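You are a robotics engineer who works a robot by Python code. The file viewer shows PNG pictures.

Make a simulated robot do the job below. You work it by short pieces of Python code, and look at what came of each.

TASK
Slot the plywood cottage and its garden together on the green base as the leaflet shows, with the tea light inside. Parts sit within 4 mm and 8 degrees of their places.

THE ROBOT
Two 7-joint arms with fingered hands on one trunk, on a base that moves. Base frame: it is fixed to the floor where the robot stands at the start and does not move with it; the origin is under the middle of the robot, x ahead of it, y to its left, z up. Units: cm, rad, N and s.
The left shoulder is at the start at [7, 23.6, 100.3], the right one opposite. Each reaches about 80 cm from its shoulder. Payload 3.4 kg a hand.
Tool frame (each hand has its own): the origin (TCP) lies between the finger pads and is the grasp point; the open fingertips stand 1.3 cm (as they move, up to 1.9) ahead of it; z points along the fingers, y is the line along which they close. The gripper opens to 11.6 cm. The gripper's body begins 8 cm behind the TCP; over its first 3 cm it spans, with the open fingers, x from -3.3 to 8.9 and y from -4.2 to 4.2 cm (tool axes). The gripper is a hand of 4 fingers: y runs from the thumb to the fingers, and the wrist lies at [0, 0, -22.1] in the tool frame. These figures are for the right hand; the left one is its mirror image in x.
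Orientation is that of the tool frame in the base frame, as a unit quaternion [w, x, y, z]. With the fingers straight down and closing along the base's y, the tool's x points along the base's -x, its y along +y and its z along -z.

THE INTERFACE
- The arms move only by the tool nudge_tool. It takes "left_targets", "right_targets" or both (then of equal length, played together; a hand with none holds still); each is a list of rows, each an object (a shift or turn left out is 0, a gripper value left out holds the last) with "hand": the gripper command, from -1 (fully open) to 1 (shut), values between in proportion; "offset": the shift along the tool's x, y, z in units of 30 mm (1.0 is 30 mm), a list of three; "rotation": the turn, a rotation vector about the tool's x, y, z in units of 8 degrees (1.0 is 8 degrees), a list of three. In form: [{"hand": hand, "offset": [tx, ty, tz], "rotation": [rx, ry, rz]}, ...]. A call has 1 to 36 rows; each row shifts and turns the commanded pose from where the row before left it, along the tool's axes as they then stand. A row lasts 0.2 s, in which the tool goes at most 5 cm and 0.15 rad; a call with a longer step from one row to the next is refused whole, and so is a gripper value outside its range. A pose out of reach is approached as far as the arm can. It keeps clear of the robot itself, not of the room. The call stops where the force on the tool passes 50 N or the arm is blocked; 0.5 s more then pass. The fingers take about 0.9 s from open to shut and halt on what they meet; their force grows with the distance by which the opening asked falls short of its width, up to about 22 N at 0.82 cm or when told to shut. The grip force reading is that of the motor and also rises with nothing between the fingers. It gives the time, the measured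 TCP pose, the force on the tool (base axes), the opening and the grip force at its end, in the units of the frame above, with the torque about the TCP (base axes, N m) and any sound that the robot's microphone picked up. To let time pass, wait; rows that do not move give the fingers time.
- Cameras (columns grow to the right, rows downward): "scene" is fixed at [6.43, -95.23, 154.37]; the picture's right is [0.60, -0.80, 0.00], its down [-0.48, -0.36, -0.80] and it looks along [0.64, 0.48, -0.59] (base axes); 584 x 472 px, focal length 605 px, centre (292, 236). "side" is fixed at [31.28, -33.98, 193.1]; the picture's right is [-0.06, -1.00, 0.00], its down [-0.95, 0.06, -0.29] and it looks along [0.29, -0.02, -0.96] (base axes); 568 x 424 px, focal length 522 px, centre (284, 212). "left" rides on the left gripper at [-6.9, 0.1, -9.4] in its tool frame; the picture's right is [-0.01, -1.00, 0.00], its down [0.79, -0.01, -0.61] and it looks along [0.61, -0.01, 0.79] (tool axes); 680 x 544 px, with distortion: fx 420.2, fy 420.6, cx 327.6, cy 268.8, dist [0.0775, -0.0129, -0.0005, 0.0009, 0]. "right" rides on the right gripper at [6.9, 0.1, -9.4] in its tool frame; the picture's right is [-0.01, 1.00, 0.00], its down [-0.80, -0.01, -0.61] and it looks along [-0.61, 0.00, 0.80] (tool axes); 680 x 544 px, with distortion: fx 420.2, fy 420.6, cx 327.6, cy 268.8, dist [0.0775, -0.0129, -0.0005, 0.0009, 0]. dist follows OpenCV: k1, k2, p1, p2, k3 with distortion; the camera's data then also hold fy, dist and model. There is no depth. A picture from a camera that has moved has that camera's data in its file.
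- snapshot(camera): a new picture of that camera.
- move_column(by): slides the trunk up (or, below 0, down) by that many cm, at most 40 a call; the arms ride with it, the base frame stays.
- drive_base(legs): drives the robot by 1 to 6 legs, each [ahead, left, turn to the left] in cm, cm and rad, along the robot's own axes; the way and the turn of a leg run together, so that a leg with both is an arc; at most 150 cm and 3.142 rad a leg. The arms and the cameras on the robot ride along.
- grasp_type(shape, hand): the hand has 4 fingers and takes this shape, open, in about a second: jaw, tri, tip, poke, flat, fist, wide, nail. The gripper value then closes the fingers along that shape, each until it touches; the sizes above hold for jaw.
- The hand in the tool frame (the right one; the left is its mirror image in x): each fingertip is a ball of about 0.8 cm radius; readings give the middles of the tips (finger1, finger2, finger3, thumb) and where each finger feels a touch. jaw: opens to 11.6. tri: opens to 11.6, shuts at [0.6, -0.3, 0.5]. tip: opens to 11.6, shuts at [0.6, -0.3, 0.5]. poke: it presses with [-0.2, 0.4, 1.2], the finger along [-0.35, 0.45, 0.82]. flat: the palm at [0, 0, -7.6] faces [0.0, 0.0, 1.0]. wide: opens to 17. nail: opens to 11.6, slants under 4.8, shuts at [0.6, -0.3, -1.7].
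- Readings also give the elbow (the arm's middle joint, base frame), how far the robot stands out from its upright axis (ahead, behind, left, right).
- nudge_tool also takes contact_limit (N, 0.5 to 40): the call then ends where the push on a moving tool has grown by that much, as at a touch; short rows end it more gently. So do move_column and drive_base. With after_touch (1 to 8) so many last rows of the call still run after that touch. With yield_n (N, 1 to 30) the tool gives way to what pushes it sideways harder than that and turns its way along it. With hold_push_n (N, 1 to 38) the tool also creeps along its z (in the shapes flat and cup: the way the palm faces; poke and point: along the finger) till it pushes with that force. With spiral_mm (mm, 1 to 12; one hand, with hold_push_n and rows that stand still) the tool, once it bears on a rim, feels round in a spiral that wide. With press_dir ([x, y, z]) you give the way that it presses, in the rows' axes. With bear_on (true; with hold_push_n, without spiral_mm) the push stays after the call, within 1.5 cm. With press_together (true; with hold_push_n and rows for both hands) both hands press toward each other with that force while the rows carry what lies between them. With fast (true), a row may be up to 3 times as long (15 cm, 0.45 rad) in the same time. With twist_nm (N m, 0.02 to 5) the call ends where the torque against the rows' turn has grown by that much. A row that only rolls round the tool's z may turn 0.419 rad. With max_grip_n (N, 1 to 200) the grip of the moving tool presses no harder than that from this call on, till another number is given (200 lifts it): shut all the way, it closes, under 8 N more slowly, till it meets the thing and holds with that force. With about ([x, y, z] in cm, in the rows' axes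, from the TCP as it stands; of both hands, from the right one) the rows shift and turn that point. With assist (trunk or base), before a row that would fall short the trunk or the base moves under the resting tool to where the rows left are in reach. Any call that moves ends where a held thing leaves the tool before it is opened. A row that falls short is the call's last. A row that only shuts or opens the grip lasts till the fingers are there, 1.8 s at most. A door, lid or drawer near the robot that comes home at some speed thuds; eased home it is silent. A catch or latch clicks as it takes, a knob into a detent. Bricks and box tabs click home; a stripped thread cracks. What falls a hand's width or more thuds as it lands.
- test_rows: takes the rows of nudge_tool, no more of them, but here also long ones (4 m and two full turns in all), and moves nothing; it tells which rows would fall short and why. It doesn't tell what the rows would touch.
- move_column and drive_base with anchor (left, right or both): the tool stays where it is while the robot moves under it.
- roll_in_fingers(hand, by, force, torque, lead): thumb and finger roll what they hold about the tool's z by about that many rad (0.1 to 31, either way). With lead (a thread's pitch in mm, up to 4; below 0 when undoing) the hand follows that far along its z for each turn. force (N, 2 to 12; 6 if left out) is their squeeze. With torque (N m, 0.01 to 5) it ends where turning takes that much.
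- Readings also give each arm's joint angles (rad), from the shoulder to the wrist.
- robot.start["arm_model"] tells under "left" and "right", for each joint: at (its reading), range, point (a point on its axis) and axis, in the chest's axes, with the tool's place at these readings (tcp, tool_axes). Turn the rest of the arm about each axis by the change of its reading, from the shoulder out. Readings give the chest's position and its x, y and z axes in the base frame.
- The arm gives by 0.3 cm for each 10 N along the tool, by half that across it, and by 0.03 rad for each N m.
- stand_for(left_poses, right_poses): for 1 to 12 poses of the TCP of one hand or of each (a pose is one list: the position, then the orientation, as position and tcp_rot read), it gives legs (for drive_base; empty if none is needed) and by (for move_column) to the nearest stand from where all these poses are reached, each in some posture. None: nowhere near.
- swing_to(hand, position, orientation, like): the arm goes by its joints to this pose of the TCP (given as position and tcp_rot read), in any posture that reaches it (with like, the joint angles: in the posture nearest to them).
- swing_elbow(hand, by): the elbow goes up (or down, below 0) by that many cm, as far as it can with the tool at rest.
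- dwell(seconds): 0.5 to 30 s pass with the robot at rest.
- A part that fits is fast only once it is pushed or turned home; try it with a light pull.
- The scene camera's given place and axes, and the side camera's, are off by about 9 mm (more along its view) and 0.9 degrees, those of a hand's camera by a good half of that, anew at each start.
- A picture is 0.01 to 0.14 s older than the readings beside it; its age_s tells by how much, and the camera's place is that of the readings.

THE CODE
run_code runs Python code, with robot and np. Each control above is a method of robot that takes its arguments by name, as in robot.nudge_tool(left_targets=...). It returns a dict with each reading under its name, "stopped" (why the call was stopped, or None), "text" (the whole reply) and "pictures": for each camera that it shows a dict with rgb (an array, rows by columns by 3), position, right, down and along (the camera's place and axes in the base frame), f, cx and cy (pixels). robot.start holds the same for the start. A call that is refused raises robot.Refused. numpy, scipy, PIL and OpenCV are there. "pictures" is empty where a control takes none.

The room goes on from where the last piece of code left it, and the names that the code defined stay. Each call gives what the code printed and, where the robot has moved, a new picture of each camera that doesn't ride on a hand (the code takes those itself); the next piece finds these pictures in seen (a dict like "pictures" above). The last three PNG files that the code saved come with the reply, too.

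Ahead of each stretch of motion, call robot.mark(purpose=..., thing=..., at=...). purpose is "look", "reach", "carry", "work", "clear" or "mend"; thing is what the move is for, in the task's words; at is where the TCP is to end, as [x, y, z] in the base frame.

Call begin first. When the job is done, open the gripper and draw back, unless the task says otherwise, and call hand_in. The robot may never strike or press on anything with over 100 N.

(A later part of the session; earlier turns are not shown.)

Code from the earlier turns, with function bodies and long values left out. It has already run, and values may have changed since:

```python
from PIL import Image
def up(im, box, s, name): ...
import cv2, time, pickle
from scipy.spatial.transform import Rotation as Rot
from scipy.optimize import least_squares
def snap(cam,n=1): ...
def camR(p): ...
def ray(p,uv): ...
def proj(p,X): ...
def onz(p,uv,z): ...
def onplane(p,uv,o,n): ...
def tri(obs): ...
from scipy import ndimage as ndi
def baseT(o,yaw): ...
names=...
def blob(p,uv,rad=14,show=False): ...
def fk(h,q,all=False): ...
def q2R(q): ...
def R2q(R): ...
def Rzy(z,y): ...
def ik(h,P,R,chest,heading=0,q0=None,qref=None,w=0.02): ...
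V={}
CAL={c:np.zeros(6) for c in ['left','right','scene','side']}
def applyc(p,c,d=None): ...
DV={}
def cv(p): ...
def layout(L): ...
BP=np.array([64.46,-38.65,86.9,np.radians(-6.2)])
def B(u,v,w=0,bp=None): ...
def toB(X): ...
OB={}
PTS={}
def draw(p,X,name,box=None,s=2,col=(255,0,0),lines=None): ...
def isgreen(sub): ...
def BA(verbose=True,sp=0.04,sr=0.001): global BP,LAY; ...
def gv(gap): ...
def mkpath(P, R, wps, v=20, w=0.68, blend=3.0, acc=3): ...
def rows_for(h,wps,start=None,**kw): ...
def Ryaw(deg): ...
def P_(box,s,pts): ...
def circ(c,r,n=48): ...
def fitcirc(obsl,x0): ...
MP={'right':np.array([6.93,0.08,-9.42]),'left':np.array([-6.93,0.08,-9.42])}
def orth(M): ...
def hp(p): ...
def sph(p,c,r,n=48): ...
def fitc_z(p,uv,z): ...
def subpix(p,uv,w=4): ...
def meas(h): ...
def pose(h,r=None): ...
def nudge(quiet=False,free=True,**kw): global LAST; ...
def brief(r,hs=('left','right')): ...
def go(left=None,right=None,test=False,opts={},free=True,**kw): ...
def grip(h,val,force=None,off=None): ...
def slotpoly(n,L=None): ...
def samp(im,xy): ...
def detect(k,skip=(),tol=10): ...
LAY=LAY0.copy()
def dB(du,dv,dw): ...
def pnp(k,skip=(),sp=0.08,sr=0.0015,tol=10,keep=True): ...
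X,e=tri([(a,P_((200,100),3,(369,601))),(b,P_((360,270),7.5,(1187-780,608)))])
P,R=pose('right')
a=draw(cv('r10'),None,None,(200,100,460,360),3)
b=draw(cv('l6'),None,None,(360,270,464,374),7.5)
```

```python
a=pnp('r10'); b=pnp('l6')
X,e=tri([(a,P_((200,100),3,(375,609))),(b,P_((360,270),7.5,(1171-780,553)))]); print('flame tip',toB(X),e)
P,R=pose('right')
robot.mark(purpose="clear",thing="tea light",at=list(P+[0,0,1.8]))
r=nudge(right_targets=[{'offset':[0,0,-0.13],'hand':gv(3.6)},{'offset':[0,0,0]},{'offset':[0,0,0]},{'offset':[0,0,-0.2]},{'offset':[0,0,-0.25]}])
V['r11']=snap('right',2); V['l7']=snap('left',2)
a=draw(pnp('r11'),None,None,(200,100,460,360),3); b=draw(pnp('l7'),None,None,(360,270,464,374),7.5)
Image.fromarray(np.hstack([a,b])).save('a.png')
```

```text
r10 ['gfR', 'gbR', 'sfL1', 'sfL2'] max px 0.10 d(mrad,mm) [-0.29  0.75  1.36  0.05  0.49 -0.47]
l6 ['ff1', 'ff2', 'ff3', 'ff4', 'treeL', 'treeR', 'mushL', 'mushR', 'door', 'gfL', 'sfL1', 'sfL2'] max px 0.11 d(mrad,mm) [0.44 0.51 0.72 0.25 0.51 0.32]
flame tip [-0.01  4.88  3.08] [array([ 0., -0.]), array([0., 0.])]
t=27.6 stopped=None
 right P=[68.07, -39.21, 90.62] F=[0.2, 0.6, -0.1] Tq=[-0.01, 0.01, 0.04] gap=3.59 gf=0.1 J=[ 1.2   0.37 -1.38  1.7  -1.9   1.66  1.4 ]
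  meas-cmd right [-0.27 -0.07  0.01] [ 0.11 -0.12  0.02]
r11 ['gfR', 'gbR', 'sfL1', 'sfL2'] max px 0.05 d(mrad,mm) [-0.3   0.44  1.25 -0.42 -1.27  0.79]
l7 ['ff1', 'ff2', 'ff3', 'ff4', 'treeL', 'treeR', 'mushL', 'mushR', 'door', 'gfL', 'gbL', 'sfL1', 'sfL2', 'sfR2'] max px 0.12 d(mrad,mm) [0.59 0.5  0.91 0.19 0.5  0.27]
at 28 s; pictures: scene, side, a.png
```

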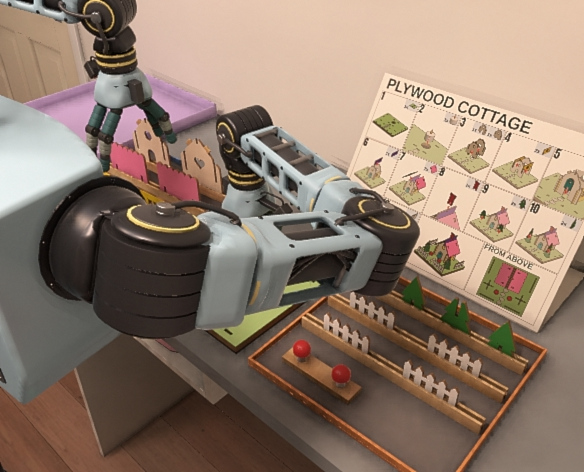

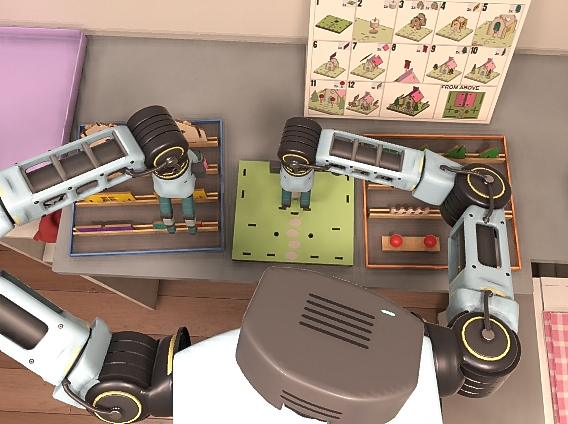

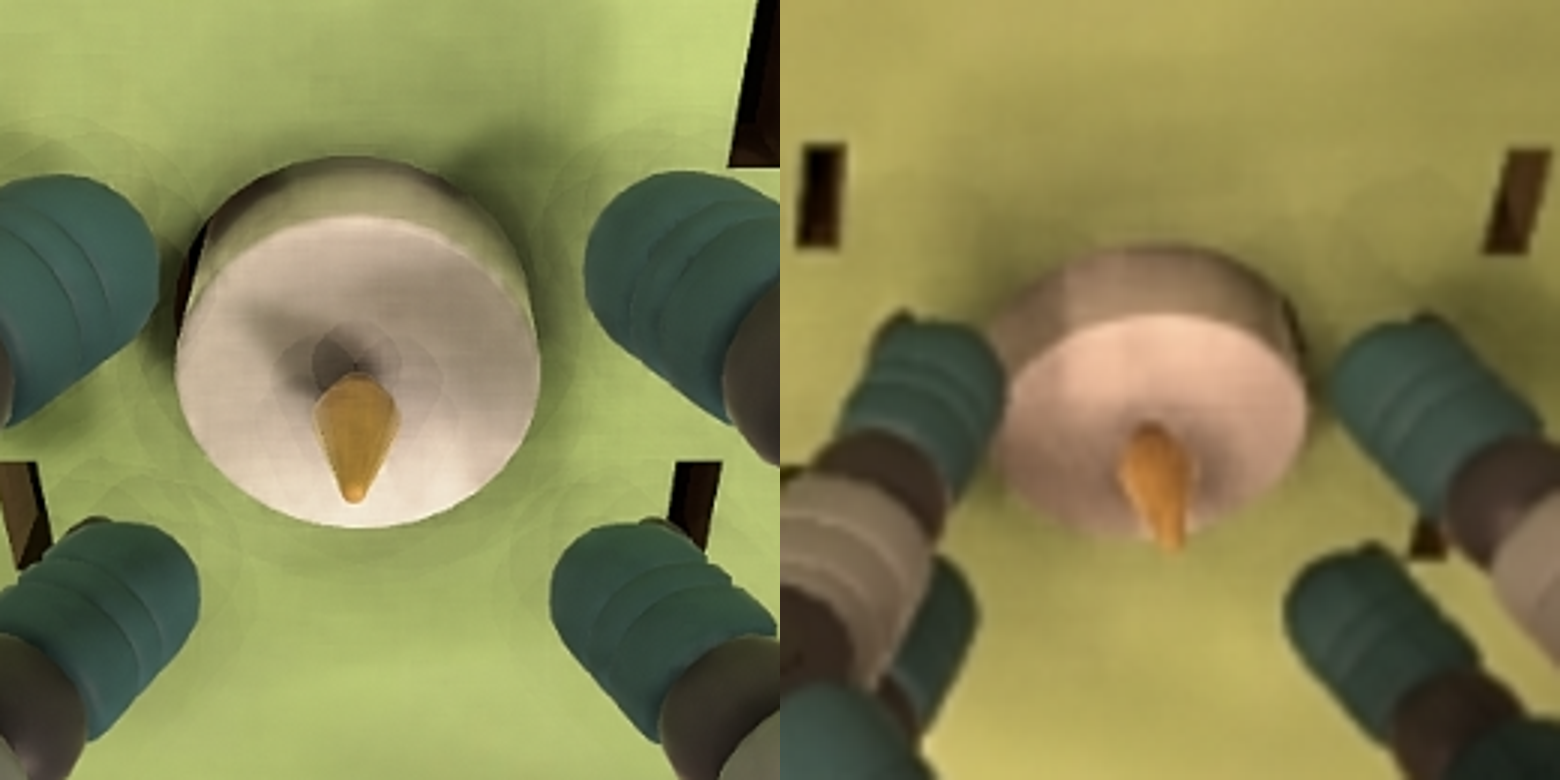

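```python
a,b=cv('r11'),cv('l7')
X,e=tri([(a,P_((200,100),3,(353,494))),(b,P_((360,270),7.5,(1173-780,543)))]); print('flame tip',toB(X),e)
top=fitcirc([(a,P_((200,100),3,[(176,365),(540,365),(358,216),(360,527),(230,255),(490,255),(230,485),(490,485)])),(b,P_((360,270),7.5,[(1307-780,405),(1160-780,314),(1130-780,538),(1040-780,355),(1260-780,335)]))],np.r_[B(0,5,1),1.8]); print(toB(top[0][:3]),top)
print(toB(onz(cv('r3'),P_((240,60),3,[(250,86)]),86.85)),toB(np.array([54.35,-76.82-1.83,0])))
```

```text
flame tip [-0.04  4.92  2.95] [array([ 0.1, -0. ]), array([0., 0.])]
[-0.02  4.92  1.14] (array([ 68.25, -39.17,  89.19,   1.86]), np.float64(0.055440574136629506))
[[40.86 -4.8  -1.2 ]] [ 40.74  -4.63 -88.05]
at 28 s; pictures: none, as the robot has not moved
```

```python
print('leaflet',tri([(cv('scene'),(328,226)),(cv('side'),(304,116))]),tri([(cv('scene'),(320+935/4,60+345/4)),(cv('side'),(290+965/5,14/5))]))
def camlook(h,C,target):
    d=np.array(target)-C; d/=np.linalg.norm(d); dh=np.array([d[0],d[1],0]); dh/=np.linalg.norm(dh); pitch=np.arcsin(-d[2]); t=np.radians(52.7)-pitch
    z=dh*np.sin(t)+np.array([0,0,-np.cos(t)]); x=-(dh*np.cos(t)+np.array([0,0,np.sin(t)]))*(1 if h=='right' else -1)
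    R=np.array([x,np.cross(z,x),z]).T; return np.array(C)-R@MP[h],R
Po,Ro=camlook('right',B(18,21.5,23.5),B(0,5,4)); print(Po,toB(Po))
P,R=pose('right')
Rw=[(P+[0,0,4],R,-1.0),(Po,Ro)]; Lw=[((59.5,-7.5,104.5),Ryaw(268))]
go(left=Lw,right=Rw,test=True)
```

```text
leaflet (array([ 86.81, -42.56,  86.42]), [array([-0.1,  0.1]), array([ 0.1, -0.1])]) (array([ 96.2, -76.5, 110.3]), [array([ 0.3, -0.2]), array([-0.2,  0.2])])
[ 77.51 -51.56 104.1 ] [11.3  15.47 16.05]
15 every row is in reach
left fingertips at the last pose, as now bent (base frame): [[57.4, -14.0, 103.9], [61.2, -14.2, 103.9], [61.6, -1.0, 103.9], [57.8, -0.8, 103.9]]
right fingertips at the last pose, as now bent (base frame): [[76.4, -54.5, 103.2], [74.2, -51.5, 104.1], [78.4, -48.4, 104.1], [80.6, -51.3, 103.3]]
at 28 s; pictures: scene, side
```

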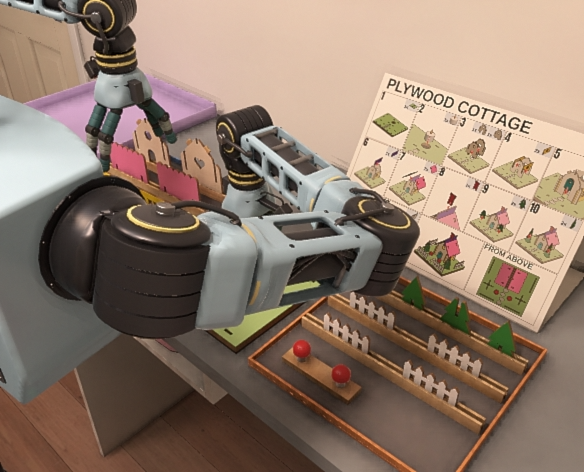

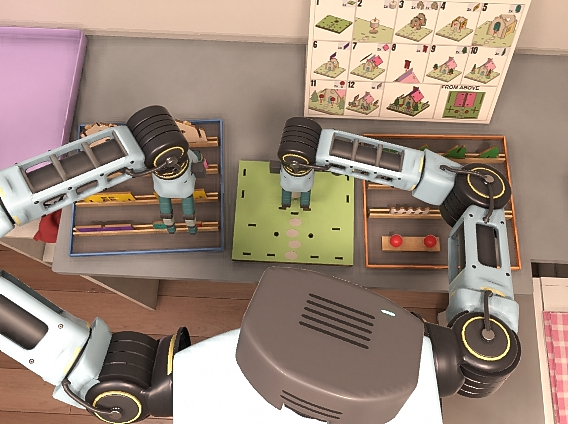

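```python
robot.mark(purpose="reach",thing="front gable wall",at=[59.5,-7.5,104.5])
r=go(left=Lw,right=Rw)
V['r12']=snap('right',6); V['l8']=snap('left',10)
pnp('r12')
Image.fromarray(V['r12']['rgb']).save('a.png')
i=Image.fromarray(V['l8']['rgb']).rotate(180); i.resize((1360,1088),Image.LANCZOS).save('b.png')
```

```text
t=31.5 stopped=None
 left P=[59.48, -7.42, 104.46] F=[-0.4, -0.1, 0.6] Tq=[-0.01, -0.02, 0.02] gap=11.58 gf=0.1 J=[ 2.34  1.43 -2.13  2.31 -1.37  1.64  2.4 ]
 right P=[77.47, -51.58, 104.25] F=[-0.1, -0.4, 0.6] Tq=[0.0, 0.0, -0.01] gap=11.51 gf=0.0 J=[ 1.4   0.57 -1.14  1.34 -1.54  1.84  0.14]
  meas-cmd left [ 0.03  0.05 -0.04] [-0.17 -0.18 -0.05]
  meas-cmd right [-0.03 -0.04  0.18] [-0.07 -0.19 -0.11]
r12 ['ff1', 'ff2', 'ff3', 'ff4', 'treeL', 'treeR', 'mushL', 'mushR', 'door', 'gfL', 'gfR', 'gbL', 'gbR', 'sfL1', 'sfL2', 'sfR1', 'sfR2'] max px 0.12 d(mrad,mm) [-0.76  1.01  0.84 -1.45  0.14 -0.21]
at 32 s; pictures: scene, side, a.png, b.png
```

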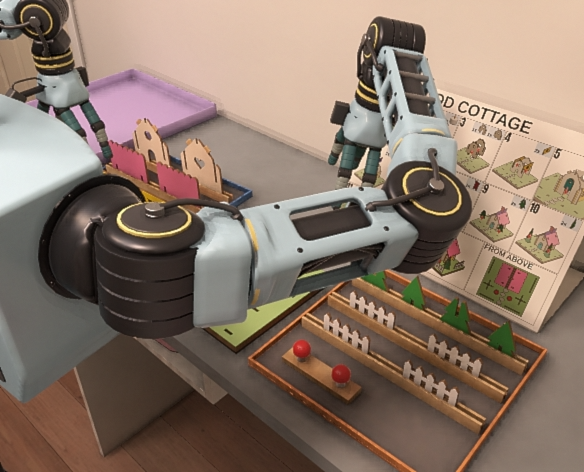

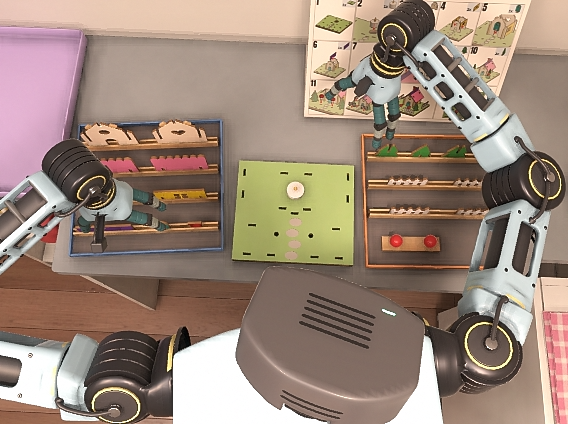

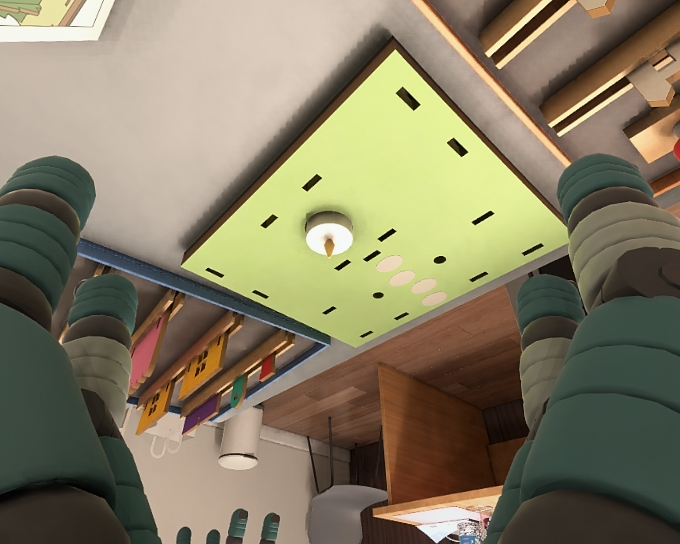

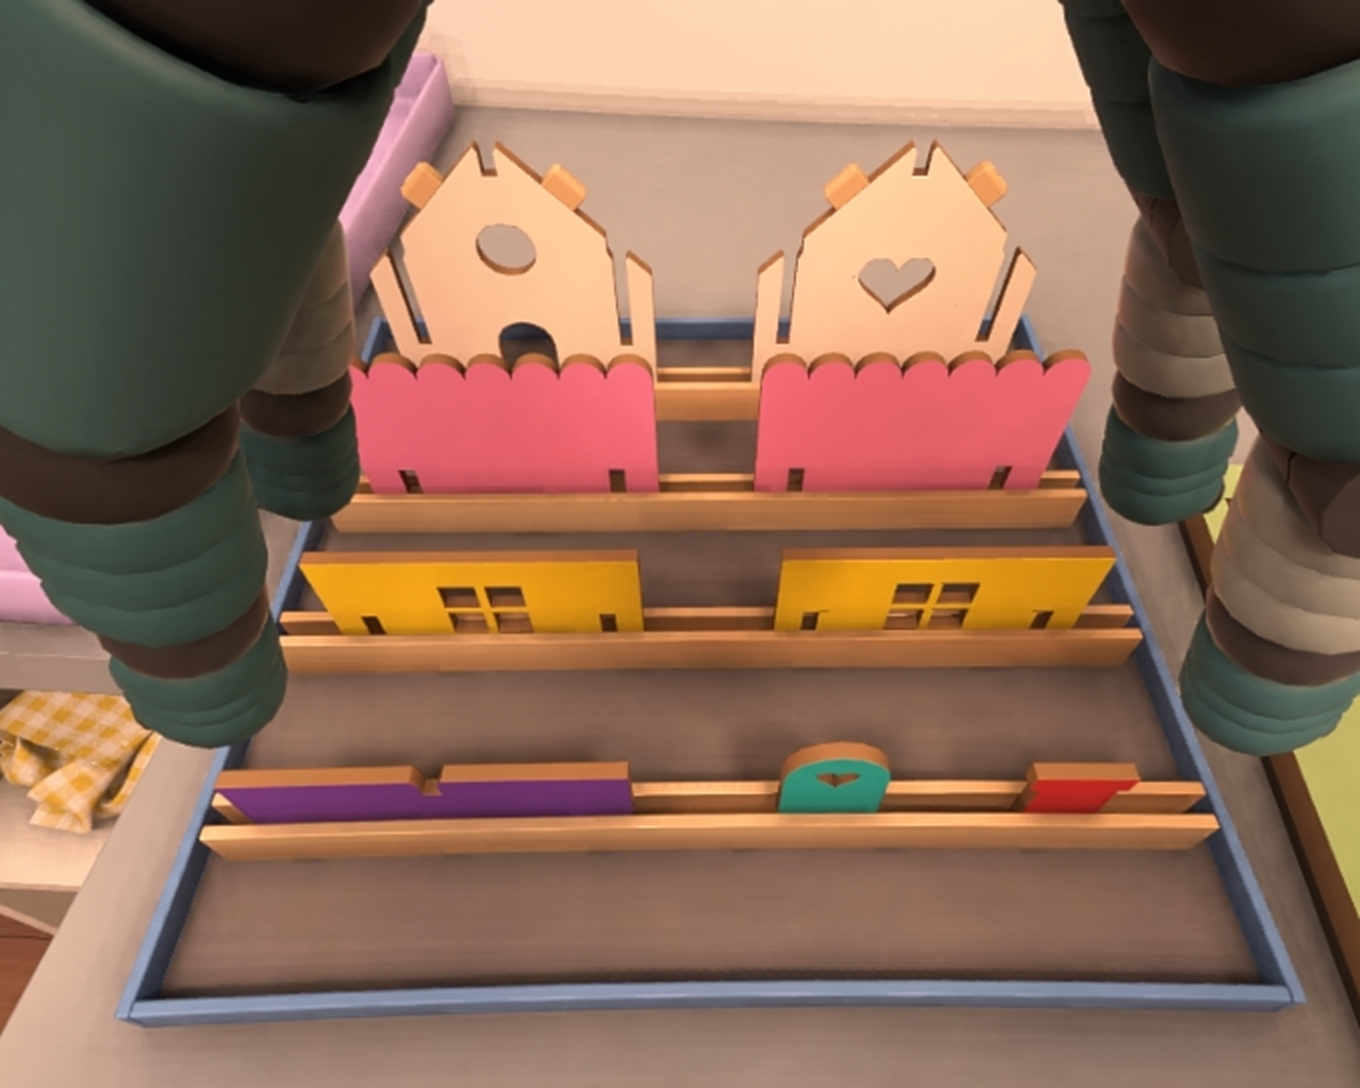

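```python
def grid(p,box,s,name=None,rot=False,step=10,gamma=1):
    im=Image.fromarray((255*(p['rgb']/255.)**gamma).astype(np.uint8)).crop(box); im=np.array(im.resize((int(im.width*s),int(im.height*s)),Image.LANCZOS))
    if name: Image.fromarray(im).save(name)
    return im
def L8(X,Y): return np.array([679-((X+.5)/2-.5),543-((Y+.5)/2-.5)])
def SC(X,Y): return P_((20,100),6,(X,Y))
def SD(X,Y): return P_((60,100),6,(X,Y))
cor={'gF_hole':[('l8',L8(505,248)),('scene',SC(768,212)),('side',SD(264,192))],
 'gB_hearttip':[('l8',L8(889,311)),('scene',SC(1085,410)),('side',SD(712,209))],
 'w1_TL':[('l8',L8(300,563)),('scene',SC(389,381)),('side',SD(114,573))],
 'w1_TR':[('l8',L8(639,561)),('scene',SC(594,480)),('side',SD(424,557))],
 'w2_TL':[('l8',L8(781,560)),('scene',SC(680,524)),('side',SD(558,553))],
 'w2_TR':[('l8',L8(1114,558)),('scene',SC(911,634)),('side',SD(866,539))],
 'rg_TL':[('l8',L8(218,788)),('scene',SC(218,485)),('side',SD(88,767))],
 'rg_TR':[('l8',L8(629,779)),('scene',SC(436,600)),('side',SD(428,752))],
 'ch_TL':[('l8',L8(1036,780)),('scene',SC(670,730)),('side',SD(768,740))],
 'ch_TR':[('l8',L8(1140,778)),('scene',SC(732,762)),('side',SD(848,737))],
 'tray_FR':[('l8',L8(1305,1001)),('scene',SC(718,985)),('side',SD(982,899))],
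 'tray_FL':[('l8',L8(116,1018)),('scene',SC(82,615))],
 'r2_holeL':[('l8',L8(796,468)),('scene',SC(868,520)),('side',SD(615,408))],
 'r2_holeR':[('l8',L8(1005,466)),('scene',SC(1037,600)),('side',SD(843,401))],
 'r1_holeL':[('l8',L8(406,471)),('scene',SC(578,385)),('side',SD(191,425))],
 'r1_holeR':[('l8',L8(616,470)),('scene',SC(730,453)),('side',SD(420,417))]}
BA(sp=0.07,sr=0.0012)
for n,L in cor.items(): print(n,*tri([(cv(k),uv) for k,uv in L]))
```

```text
r0 17 rms 0.08 max sfR2 0.2 [-0.73 -0.35  0.02  0.9  -0.09  0.04]
scene 18 rms 0.05 max ff2 0.1 
side 18 rms 0.08 max ff4 0.2 
l1 12 rms 0.06 max sfR1 0.1 [-0.12  0.72 -1.54 -0.57  0.13 -0.14]
l2 12 rms 0.06 max gfR 0.2 [ 0.1   0.32 -0.77 -0.41  0.21 -0.13]
l3 17 rms 0.06 max gfL 0.1 [ 0.19 -0.86 -0.12 -0.16 -0.27 -0.23]
r3 9 rms 0.09 max ff4 0.2 [-0.79 -0.34 -0.53  0.67  0.04 -0.41]
r8 4 rms 0.06 max sfL2 0.1 [ 0.52  0.15 -1.3  -0.18 -0.1   0.41]
l4 15 rms 0.06 max sfR2 0.2 [0.22 0.2  0.88 0.18 0.34 0.12]
r9 3 rms 0.06 max sfL2 0.1 [ 0.28 -0.57  1.59  0.25 -1.47 -0.07]
l5 13 rms 0.06 max door 0.1 [ 0.12  0.31  0.47  0.29  0.36 -0.01]
r10 4 rms 0.06 max gfR 0.1 [-0.25  0.26  0.43  0.1   0.8  -0.44]
l6 12 rms 0.05 max treeL 0.1 [0.17 0.11 0.35 0.17 0.27 0.19]
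r11 4 rms 0.03 max gbR 0.0 [-0.22  0.14  0.36 -0.34 -0.96  0.8 ]
l7 14 rms 0.05 max sfR2 0.1 [0.28 0.1  0.52 0.12 0.26 0.14]
r12 17 rms 0.04 max ff1 0.1 [-0.62  0.75 -0.13 -1.04  0.01 -0.19]
left [-0.07 -0.05  0.11  0.42 -0.23  0.03] +- [0.04 0.07 0.09 0.06 0.14 0.18]
right [ 0.22 -0.15 -0.47  0.09  0.01  0.27] +- [0.04 0.08 0.08 0.06 0.15 0.18]
scene [ 0.14 -0.28 -0.   -0.51 -0.11  1.59] +- [0.1  0.12 0.09 0.21 0.25 0.17]
side [ 0.2   0.26  0.    0.08  0.21 -0.31] +- [0.23 0.22 0.12 0.43 0.44 0.24]
BP [ 63.39 -38.63  87.86] -6.174652148167049 +- [0.04 0.04 0.23] 0.10153340006328011
LAY [ 9.5  4.5 -9.2  8.8 -3.   3.6 -4.7 -0.   2.6  1.   9.  11.2  3.8  8.8  5. ] +- 0.0009846218159702447
gF_hole [81.01 -0.28 95.21] [array([ 0.1, -0.7]), array([ 0. , -0.2]), array([ 0.1, -0. ])]
gB_hearttip [ 80.92 -15.19  92.31] [array([0.8, 0.6]), array([-0.4,  0.2]), array([ 0.6, -0.2])]
w1_TL [68.44  5.18 92.38] [array([ 1.3, -2.6]), array([ 0.6, -0.6]), array([ 0.2, -0. ])]
w1_TR [68.45 -5.26 92.18] [array([ 0.7, -1.5]), array([ 0.3, -0.5]), array([0.2, 0.1])]
w2_TL [68.24 -9.79 92.3 ] [array([ 0.2, -1.9]), array([ 0.6, -0.6]), array([-0.1,  0.2])]
w2_TR [ 68.19 -20.28  92.18] [array([ 0.1, -1.1]), array([ 0.3, -0.4]), array([-0.1,  0.1])]
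rg_TL [62.01  6.24 90.9 ] [array([ 2.9, -1.8]), array([ 0.8, -0.2]), array([0.2, 0.2])]
rg_TR [61.9  -5.09 90.77] [array([-0.3, -0.8]), array([ 0.4, -0.2]), array([-0.3,  0.2])]
ch_TL [ 61.63 -16.55  90.68] [array([-0.6, -1.1]), array([ 0.7, -0.2]), array([-0.4,  0.3])]
ch_TR [ 61.59 -19.34  90.75] [array([ 0. , -1.8]), array([ 0.6, -0.4]), array([-0.1,  0.1])]
tray_FR [ 56.68 -23.39  87.24] [array([-1.3, -3.9]), array([ 0.3, -0. ]), array([-0.2, -0.7])]
tray_FL [57.36  8.8  87.13] [array([ 1.2, -1.2]), array([ 0.3, -0. ])]
r2_holeL [ 74.6  -11.13  89.74] [array([-0.1, -1.1]), array([ 0.2, -0.3]), array([-0.1, -0. ])]
r2_holeR [ 74.42 -19.17  89.74] [array([-0.6, -1.4]), array([ 0.2, -0.3]), array([-0.3, -0.2])]
r1_holeL [74.82  3.82 89.74] [array([ 0.2, -1.1]), array([ 0.3, -0.4]), array([0., 0.])]
r1_holeR [74.67 -4.22 89.8 ] [array([-0.6, -0.7]), array([ 0. , -0.1]), array([-0.2, -0.2])]
at 32 s; pictures: none, as the robot has not moved
```

```python
for n,L in cor.items():
    if n.startswith('tray'): continue
    PTS[n]=tri([(cv(k),uv) for k,uv in L])[0]
    for k,uv in L: OB.setdefault(k,{})[n]=np.array(uv)
BA(sp=0.07,sr=0.0012,verbose=False); print(DV['l8']*[1000,1000,1000,10,10,10],BP)
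for n in PTS: print(n,PTS[n])
def rectify(p,O,A,Bv,ar,br,s=60,name=None,gamma=1):
    a=np.arange(ar[0],ar[1],1/s); b=np.arange(br[1],br[0],-1/s); aa,bb=np.meshgrid(a,b)
    X=np.array(O)+aa[...,None]*np.array(A)+bb[...,None]*np.array(Bv); q=proj(p,X.reshape(-1,3)).reshape(*aa.shape,2)
    im=samp(p['rgb'],q); im=(255*(im/255.)**gamma).astype(np.uint8); ov=im.copy()
    for x in range(int(np.ceil(ar[0])),int(ar[1])+1):
        c=int(round((x-ar[0])*s)); cv2.line(ov,(c,0),(c,im.shape[0]),(0,0,0),1); cv2.putText(im,str(x),(c+2,12),0,0.4,(0,0,255),1)
    for y in range(int(np.ceil(br[0])),int(br[1])+1):
        c=int(round((br[1]-y)*s)); cv2.line(ov,(0,c),(im.shape[1],c),(0,0,0),1); cv2.putText(im,str(y),(2,c-2),0,0.4,(0,0,255),1)
    im=cv2.addWeighted(im,0.75,ov,0.25,0)
    if name: Image.fromarray(im).save(name)
    return im
ty=np.radians(-1.0); TA=np.array([np.sin(ty),-np.cos(ty),0]); TN=np.array([np.cos(ty),np.sin(ty),0]); Z=np.array([0,0,1.])
O=PTS['gB_hearttip']*[1,1,0]+[0,0,86.5]
Image.fromarray(np.hstack([rectify(cv('l8'),O,TA,Z,(-6,6),(0,14)),rectify(cv('scene1'),O,TA,Z,(-6,6),(0,14))])).save('a.png')
O=PTS['gF_hole']*[1,1,0]+[0,0,86.5]
Image.fromarray(np.hstack([rectify(cv('l8'),O,TA,Z,(-6,6),(0,14)),rectify(cv('scene1'),O,TA,Z,(-6,6),(0,14))])).save('b.png')
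O=(PTS['r2_holeL']+PTS['r2_holeR'])/2*[1,1,0]+[0,0,86.5]; a=rectify(cv('l8'),O,TA,Z,(-6.5,6.5),(0,9),55)
O=(PTS['w2_TL']+PTS['w2_TR'])/2*[1,1,0]+[0,0,86.5]; b=rectify(cv('l8'),O,TA,Z,(-6.5,6.5),(0,9),55)
O=(PTS['rg_TL']+PTS['rg_TR'])/2*[1,1,0]+[0,0,86.5]; c=rectify(cv('l8'),O,TA,Z,(-6.5,6.5),(0,7),55)
O=(PTS['ch_TL']+PTS['ch_TR'])/2*[1,1,0]+[0,0,86.5]; d=rectify(cv('l8'),O,TA,Z,(-10,3),(0,7),55)
Image.fromarray(np.vstack([np.hstack([a,b]),np.hstack([c,d])])).save('c.png')
```

```text
[-0.02  0.4   0.27 -0.62  0.17 -0.05] [ 63.41 -38.63  87.91  -0.11]
gF_hole [81.12 -0.21 95.17]
gB_hearttip [ 80.93 -15.23  92.24]
w1_TL [68.5   5.17 92.45]
w1_TR [68.49 -5.25 92.19]
w2_TL [68.3  -9.78 92.32]
w2_TR [ 68.2  -20.28  92.19]
rg_TL [62.    6.15 90.99]
rg_TR [61.9  -5.02 90.73]
ch_TL [ 61.63 -16.52  90.67]
ch_TR [ 61.6  -19.34  90.78]
r2_holeL [ 74.67 -11.1   89.72]
r2_holeR [ 74.49 -19.14  89.74]
r1_holeL [74.91  3.9  89.7 ]
r1_holeR [74.77 -4.13 89.71]
at 32 s; pictures: a.png, b.png, c.png
```

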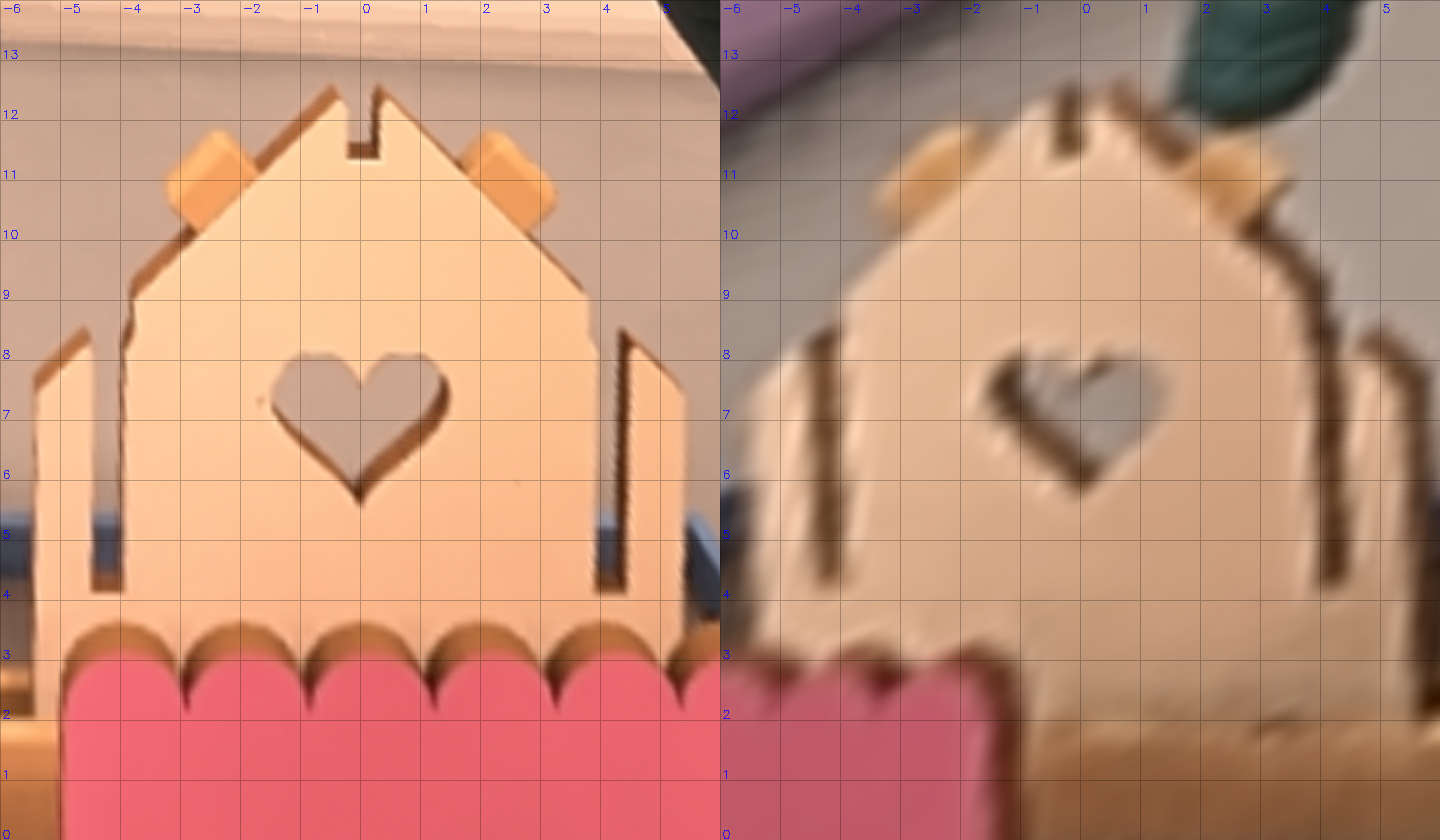

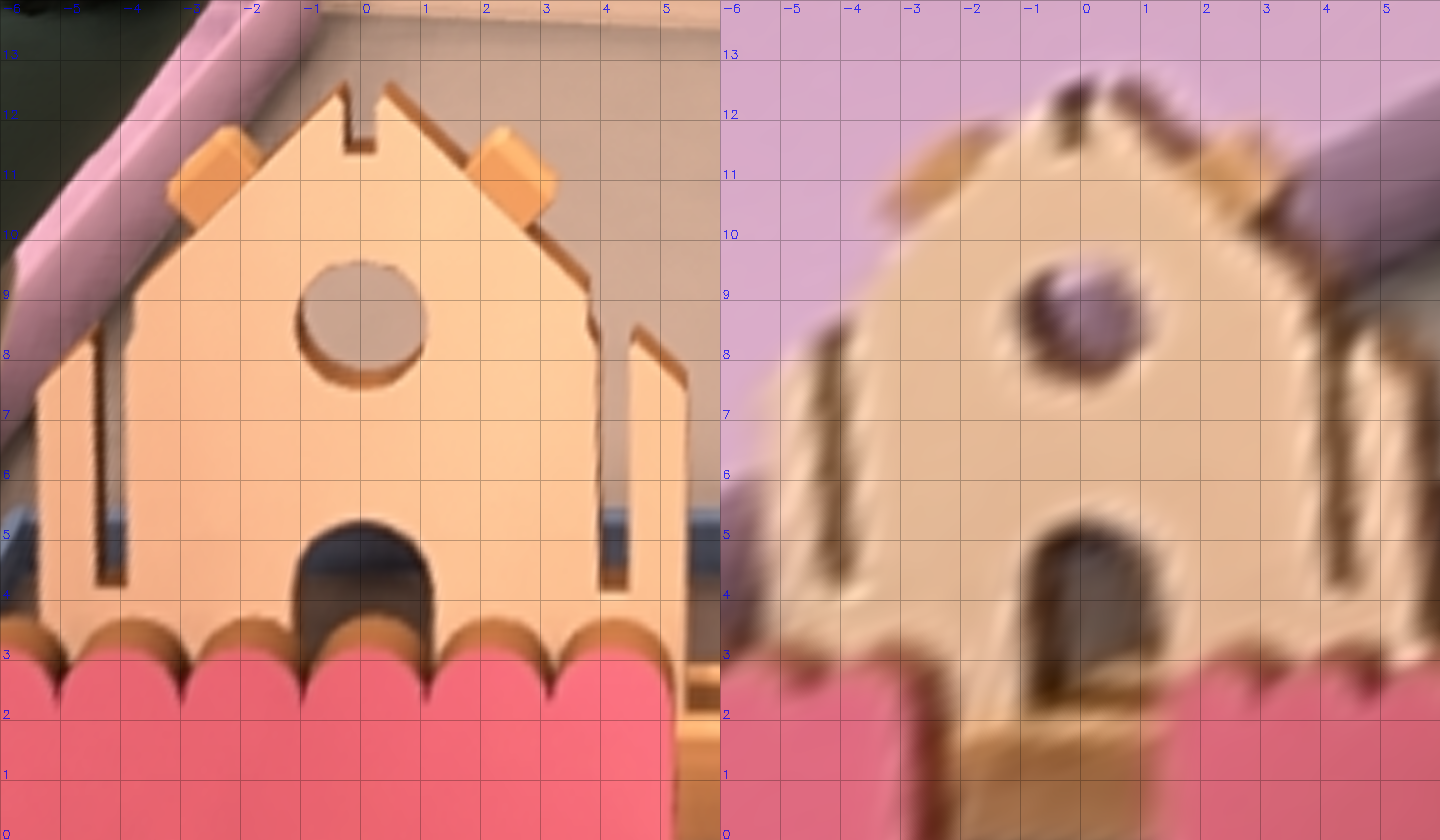

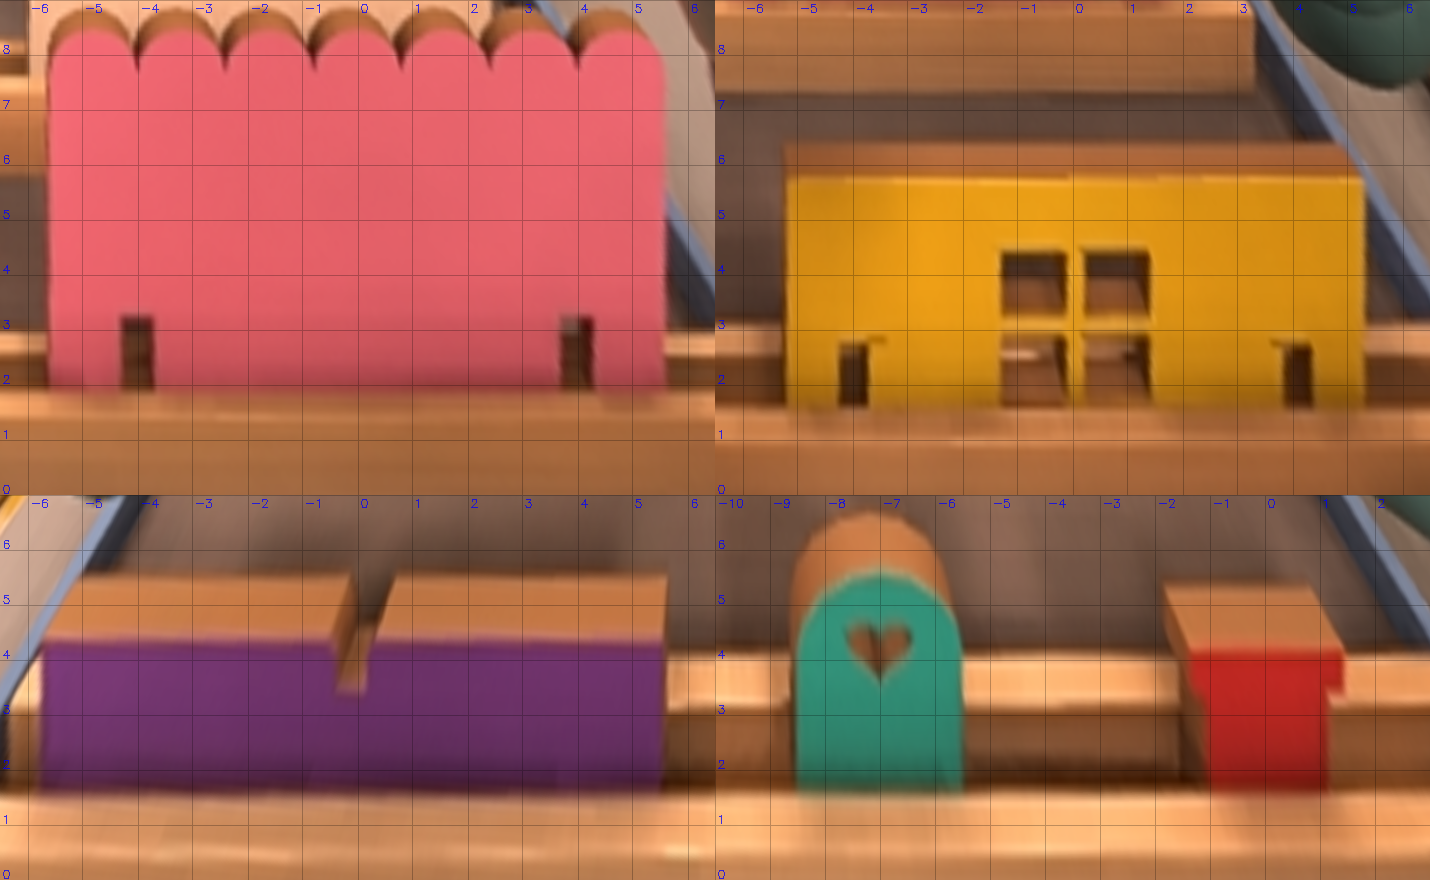

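```python
def sym(half):  # right half from bottom centre to top centre -> closed ccw polygon
    h=np.array(half,float); l=h[::-1]*[-1,1]; q=np.vstack([h,l]); keep=np.linalg.norm(q-np.roll(q,1,0),axis=1)>1e-6; return q[keep]
def arc(c,r,a0,a1,n=8): a=np.radians(np.linspace(a0,a1,n)); return [tuple(x) for x in np.array(c)+np.c_[np.cos(a),np.sin(a)]*r]
def rect_(a0,a1,b0,b1): return np.array([(a0,b0),(a0,b1),(a1,b1),(a1,b0)],float)  # cw = hole
class Part:
    def __init__(s,polys,t=0.4,use=None):
        s.polys=[np.array(p,float) for p in polys]; s.t=t; s.res=0.02; s.lo=np.array([-8,-3.]); m=np.zeros((900,800),np.uint8)
        for i,p in enumerate(s.polys): cv2.fillPoly(m,[np.round((p-s.lo)/s.res).astype(np.int32)],1 if i==0 else 0)
        s.mask=cv2.erode(m,np.ones((3,3),np.uint8)); pts=[];tg=[]
        for p in s.polys:
            for q0,q1 in zip(p,np.roll(p,-1,0)):
                L=np.linalg.norm(q1-q0); n=max(int(L/0.2),1)
                for f in (np.arange(n)+.5)/n: pts.append(q0+(q1-q0)*f); tg.append((q1-q0)/L)
        s.pts=np.array(pts); s.tg=np.array(tg); s.nr=np.c_[s.tg[:,1],-s.tg[:,0]]
        s.use=np.ones(len(s.pts),bool) if use is None else use(s.pts[:,0],s.pts[:,1])
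    def inside(s,ab):
        ij=np.round((ab-s.lo)/s.res).astype(int); ok=(ij[...,0]>=0)&(ij[...,0]<800)&(ij[...,1]>=0)&(ij[...,1]<900)
        return ok&(s.mask[np.clip(ij[...,1],0,899),np.clip(ij[...,0],0,799)]>0)
    def blocked(s,L,c):  # L local points (a,n,b), c local camera
        d=c-L; dn=np.where(np.abs(d[:,1])<1e-6,1e-6,d[:,1]); t0=(-s.t/2-L[:,1])/dn; t1=(s.t/2-L[:,1])/dn
        lo=np.clip(np.minimum(t0,t1),0,1); hi=np.clip(np.maximum(t0,t1),0,1); ts=lo[:,None]+(hi-lo)[:,None]*np.linspace(0.01,0.99,60)
        q=L[:,None]+ts[...,None]*d[:,None]; return (hi-lo>1e-4)&s.inside(q[...,[0,2]]).any(1)
    def visible(s,T,cam,faceonly=False):
        O,R=T; c=R.T@(cam-O); out=[]
        for sg in(-1,1):
            L=np.c_[s.pts[:,0],np.full(len(s.pts),sg*s.t/2),s.pts[:,1]]; fv=sg*(c[1]-sg*s.t/2)>0
            sv=((c[[0,2]]-s.pts)*s.nr).sum(1)>0; v=(np.full(len(L),fv)|(sv&(not faceonly)))&~s.blocked(L,c)
            out.append((L[v],np.c_[s.tg[v,0],0*s.tg[v,0],s.tg[v,1]],np.full(v.sum(),fv),s.use[v],np.c_[s.nr[v,0],0*s.nr[v,0],s.nr[v,1]]))
        return [np.concatenate(x) for x in zip(*out)]
def W(T,L): return T[0]+np.array(L,float)@T[1].T
def mul(A,Bq): return (A[0]+A[1]@Bq[0],A[1]@Bq[1])
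def inv(A): return (-A[1].T@A[0],A[1].T)
def pert(T,x): return (T[0]+T[1]@x[3:],T[1]@Rot.from_rotvec(x[:3]).as_matrix())
def RA(A,lean=0): # plate frame: columns A, N, Up
    A=np.array(A,float); A/=np.linalg.norm(A); R=np.array([A,np.cross(Z,A),Z]).T; return R@Rot.from_rotvec([np.radians(lean),0,0]).as_matrix()
def fingermask(p):
    im=p['rgb'].astype(float); return (im[...,1]>im[...,0]*1.02)&(im[...,2]>im[...,1]*0.72)&(im[...,2]<im[...,1]*1.15)&(im[...,1]<150)
def fit(part,T0,views,sig=(0.05,0.05,0.05,0.5,0.5,0.5),piv=(0,0,0),ws=(7,5,3,2,2),occ=(),sel=None,clicks=(),fm=True,verbose=True):
    # views: list of (camera, mode): 'face' = outline of the near face by its colour, 'edge' = every visible edge by gradient
    piv=np.array(piv,float); Tp=(W(T0,piv),T0[1]); mk=lambda x:(lambda t:(t[0]-t[1]@piv,t[1]))(pert(Tp,x)); x=np.zeros(6); sig=np.array(sig)
    pre=[]
    for p,mode in views:
        im=np.sqrt(p['rgb'].astype(np.float32)/255)*255; pre.append((im,ndi.binary_dilation(fingermask(p),iterations=3).astype(np.float32) if fm else None))
    for w in ws:
        T=mk(x); M=[]
        for (p,mode),(im,fmk) in zip(views,pre):
            L,tg,fv,use,nrm=part.visible(T,p['position'],mode=='face'); X=W(T,L); ok=use.copy()
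            if sel is not None: ok&=sel(L,X)
            for op,oT in occ: ok&=~op.blocked((X-oT[0])@oT[1],oT[1].T@(p['position']-oT[0]))
            q=proj(p,X); d=proj(p,W(T,L+0.05*tg))-q; dl=np.linalg.norm(d,axis=1); d/=dl[:,None]+1e-9; n=np.c_[d[:,1],-d[:,0]]
            ok&=(q[:,0]>w+2)&(q[:,0]<im.shape[1]-w-3)&(q[:,1]>w+2)&(q[:,1]<im.shape[0]-w-3)&(dl>0.1)
            if fmk is not None: ok&=samp(fmk,q[None])[0]<0.5
            if ok.sum()<3: M.append(None); continue
            L,q,n,nrm,dl=L[ok],q[ok],n[ok],nrm[ok],dl[ok]; s=np.arange(-w-1.5,w+1.51,0.5)
            if mode=='face': n*=np.sign(((proj(p,W(T,L+0.05*nrm))-q)*n).sum(1))[:,None]
            pr=samp(im,q[:,None]+s[None,:,None]*n[:,None]); 
            if mode=='face':
                ins=L-0.3*nrm; g=part.inside(ins[:,[0,2]]); cols=samp(im,proj(p,W(T,ins[g]))[None])[0]; col=np.median(cols,0)
                dist=lambda c:np.sqrt((((c/(c.sum(-1,keepdims=True)+1)-col/col.sum())*600)**2).sum(-1)+((c.sum(-1)-col.sum())/4)**2)
                D_=dist(pr); gr=np.linalg.norm(pr[:,2:]-pr[:,:-2],axis=-1)*(D_[:,2:]>D_[:,:-2]); inn=np.concatenate([D_[:,:1],D_[:,:1],D_[:,:-4]],1)
                sc=gr*np.exp(-(inn/28)**2)
            else: gr=np.linalg.norm(pr[:,2:]-pr[:,:-2],axis=-1); sc=np.minimum(gr,25)+0.1*gr
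            sm=s[1:-1]; pk=np.zeros_like(gr,bool); pk[:,1:-1]=(gr[:,1:-1]>=gr[:,2:])&(gr[:,1:-1]>=gr[:,:-2])
            sc=sc*pk*np.exp(-0.5*(sm/w)**2); j=sc.argmax(1).clip(1,len(sm)-2); i=np.arange(len(j)); a_,b_,c_=gr[i,j-1],gr[i,j],gr[i,j+1]
            e=sm[j]+0.5*np.clip((a_-c_)/(2*(a_-2*b_+c_)-1e-9),-1,1); good=(b_>7)&(sc[i,j]>2)
            M.append((p,L[good],(q+e[:,None]*n)[good],n[good],np.sqrt(np.minimum(dl[good]*4/6,1)),len(good)))
        def f(x):
            T=mk(x); r=[((proj(m[0],W(T,m[1]))-m[2])*m[3]).sum(1)*m[4]/0.5 for m in M if m and len(m[1])]
            r+=[((proj(p,W(T,l))[0]-uv)/0.15) for p,l,uv in clicks]
            return np.concatenate(r+[x/sig])
        nd=sum(len(m[1]) for m in M if m)
        def loss(z):
            r=np.zeros((3,len(z))); c=(w/2.)**2; k=np.arange(len(z))<nd; t=1+z/c
            r[0]=np.where(k,c*np.log(t),z); r[1]=np.where(k,1/t,1); r[2]=np.where(k,-1/(c*t*t),0); return r
        s_=least_squares(f,x,loss=loss); x=s_.x
    T=mk(x); FITM[:]=M
    if verbose:
        txt=''
        for m in M:
            if m and len(m[1]): e=np.abs(((proj(m[0],W(T,m[1]))-m[2])*m[3]).sum(1)); txt+=' [%d/%d in<0.7px]'%((e<0.7).sum(),m[5])
        C=np.sqrt(np.diag(np.linalg.pinv(s_.jac.T@s_.jac)))
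        print('fit d deg',np.degrees(x[:3]),'cm',x[3:],'sd',np.degrees(C[:3]),C[3:],txt)
    return T
FITM=[]
def show(items,views,name='a.png',size=680,margin=25,extra=(),focus=None,flip=True):
    ims=[]
    for p in views:
        X=np.vstack([W(T,pt.visible(T,p['position'])[0]) for pt,T in items[:1]]) if focus is None else np.array(focus)
        q=proj(p,X); H_,W_=p['rgb'].shape[:2]; lo=np.clip(q.min(0)-margin,0,[W_,H_]); hi=np.clip(q.max(0)+margin,0,[W_,H_]); c=(lo+hi)/2; r=max(hi-lo)/2
        box=(int(c[0]-r),int(c[1]-r),int(c[0]-r)+int(2*r),int(c[1]-r)+int(2*r)); s=size/int(2*r)
        im=draw(p,None,None,box,s,lines=[(l,(0,0,255)) for l in extra]); im=cv2.resize(im,(size,size)) if im.shape[0]!=size else im
        for k,(pt,T) in enumerate(items):
            for a in (proj(p,W(T,pt.visible(T,p['position'])[0]))+.5-box[:2])*s-.5: cv2.circle(im,(int(a[0]*16),int(a[1]*16)),17,[(0,255,255),(255,0,255),(255,255,255)][min(k,2)],-1,cv2.LINE_AA,4)
        ims.append(im); SHOW.append((box,s))
    SHOW[:]=SHOW[-len(views):]
    Image.fromarray(np.hstack(ims)).save(name)
SHOW=[]
def SP(i,X,Y,size=680): box,s=SHOW[i]; return P_(box,s,(X-i*size,Y))
SH=1.2  # provisional shoulder height over the rack floor
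def gable(front,SH=1.2,tab=1.1):
    up_=[(5.4,SH),(5.4,7.45),(4.55,8.27),(4.45,8.1),(4.45,4.13),(3.95,4.13),(3.95,8.1),(3.8,8.45),(3.8,9.02),(2.78,10.02),(1.76,11.02),(0.42,12.35),(0.25,12.1),(0.25,11.37),(0,11.37)]
    bot=[(1.8,SH),(1.8,SH-tab+.3),(1.98,SH-tab),(3.22,SH-tab),(3.4,SH-tab+.3),(3.4,SH)]
    st=(arc((0,4.17),1.17,90,0,7)+[(1.17,SH)]) if front else [(0,SH)]
    P=[sym(st+bot+up_)-[0,SH]]
    if front: P.append(np.array(arc((0,8.58),1.09,360,0,25)[:-1])-[0,SH])
    else: P.append((sym([(0,5.56),(0.75,6.2),(1.3,6.75),(1.5,7.3),(1.35,7.85),(0.95,8.3),(0.5,8.3),(0,7.7)])[::-1])-[0,SH])
    return Part(P,use=lambda a,b:~((np.abs(np.abs(a)-2.3)<0.6)&(b>8))&~((np.abs(a)<1.6)&(b>6.2)&(b<7.3)&(not front)))
gF,gB=gable(True),gable(False)
RK={}
hi_=lambda L,X:X[:,2]>90.4
for n,pt,k in[('gF',gF,'gF_hole'),('gB',gB,'gB_hearttip')]:
    T0=(PTS[k]*[1,1,0]+[0.2,0,86.5+SH],RA(TA))
    RK[n]=fit(pt,T0,[(cv('l8'),'face'),(cv('scene1'),'face'),(cv('side'),'face')],piv=(0,0,7),ws=(3,2,1.5,1.5),sel=hi_,fm=False)
    print(n,W(RK[n],(0,0,0)),W(RK[n],(0,0,7)),RK[n][1].T.tolist().__repr__()[:0],np.round(RK[n][1],3))
show([(gF,RK['gF'])],[cv('l8'),cv('scene1')],margin=6)
```

```text
fit d deg [ 0.35 -0.24 -0.12] cm [0.01 0.01 0.06] sd [0.41 0.17 0.23] [0.01 0.03 0.02]  [198/214 in<0.7px] [199/214 in<0.7px] [204/213 in<0.7px]
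gF [81.37 -0.25 87.76] [81.33 -0.22 94.76]  [[-0.02  1.   -0.01]
 [-1.   -0.02  0.  ]
 [ 0.    0.01  1.  ]]
fit d deg [1.27 0.15 0.21] cm [-0.   -0.06  0.08] sd [0.42 0.19 0.22] [0.01 0.02 0.02]  [183/192 in<0.7px] [187/192 in<0.7px] [192/192 in<0.7px]
gB [ 81.23 -15.22  87.78] [ 81.07 -15.23  94.78]  [[-0.01  1.   -0.02]
 [-1.   -0.01 -0.  ]
 [-0.    0.02  1.  ]]
at 32 s; pictures: a.png
```

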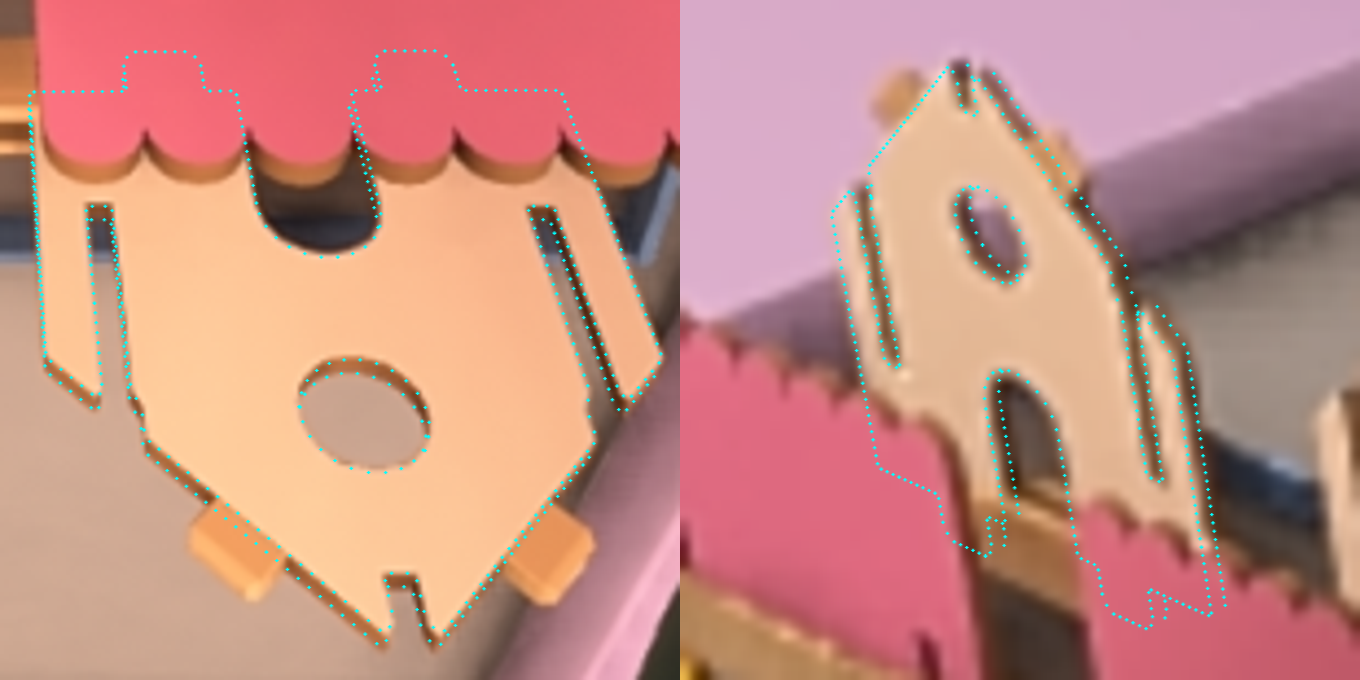

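```python
FLIP=np.diag([1.,-1,-1])
def toolT(T,a,b,n=0): return (W(T,(a,n,b)),T[1]@FLIP)
Pg,Rg=toolT(RK['gF'],0,7.6); Rg=Ryaw(179)
Lw=[((70,-3.5,104.5),Ryaw(215),gv(3.0)),(Pg+[0,0,6.8],Rg)]
go(left=Lw,test=True)
robot.mark(purpose="reach",thing="front gable wall",at=list(Pg))
r=go(left=Lw)
V['l9']=snap('left',4)
show([(gF,RK['gF']),(gB,RK['gB'])],[cv('l9')],size=900,margin=60)
```

```text
14 every row is in reach
left fingertips at the last pose, as now bent (base frame): [[74.7, 1.8, 101.6], [74.7, -2.0, 101.6], [87.9, -2.2, 101.6], [87.9, 1.6, 101.6]]
t=34.9 stopped=None
 left P=[81.36, -0.07, 102.07] F=[0.8, 0.3, -0.1] Tq=[0.02, -0.03, 0.03] gap=2.91 gf=0.1 J=[ 1.94  0.83 -2.06  1.19 -1.26  1.47  0.26]
  meas-cmd left [-0.02  0.05 -0.04] [-0.17  0.37  0.09]
at 35 s; pictures: scene, side, a.png
```

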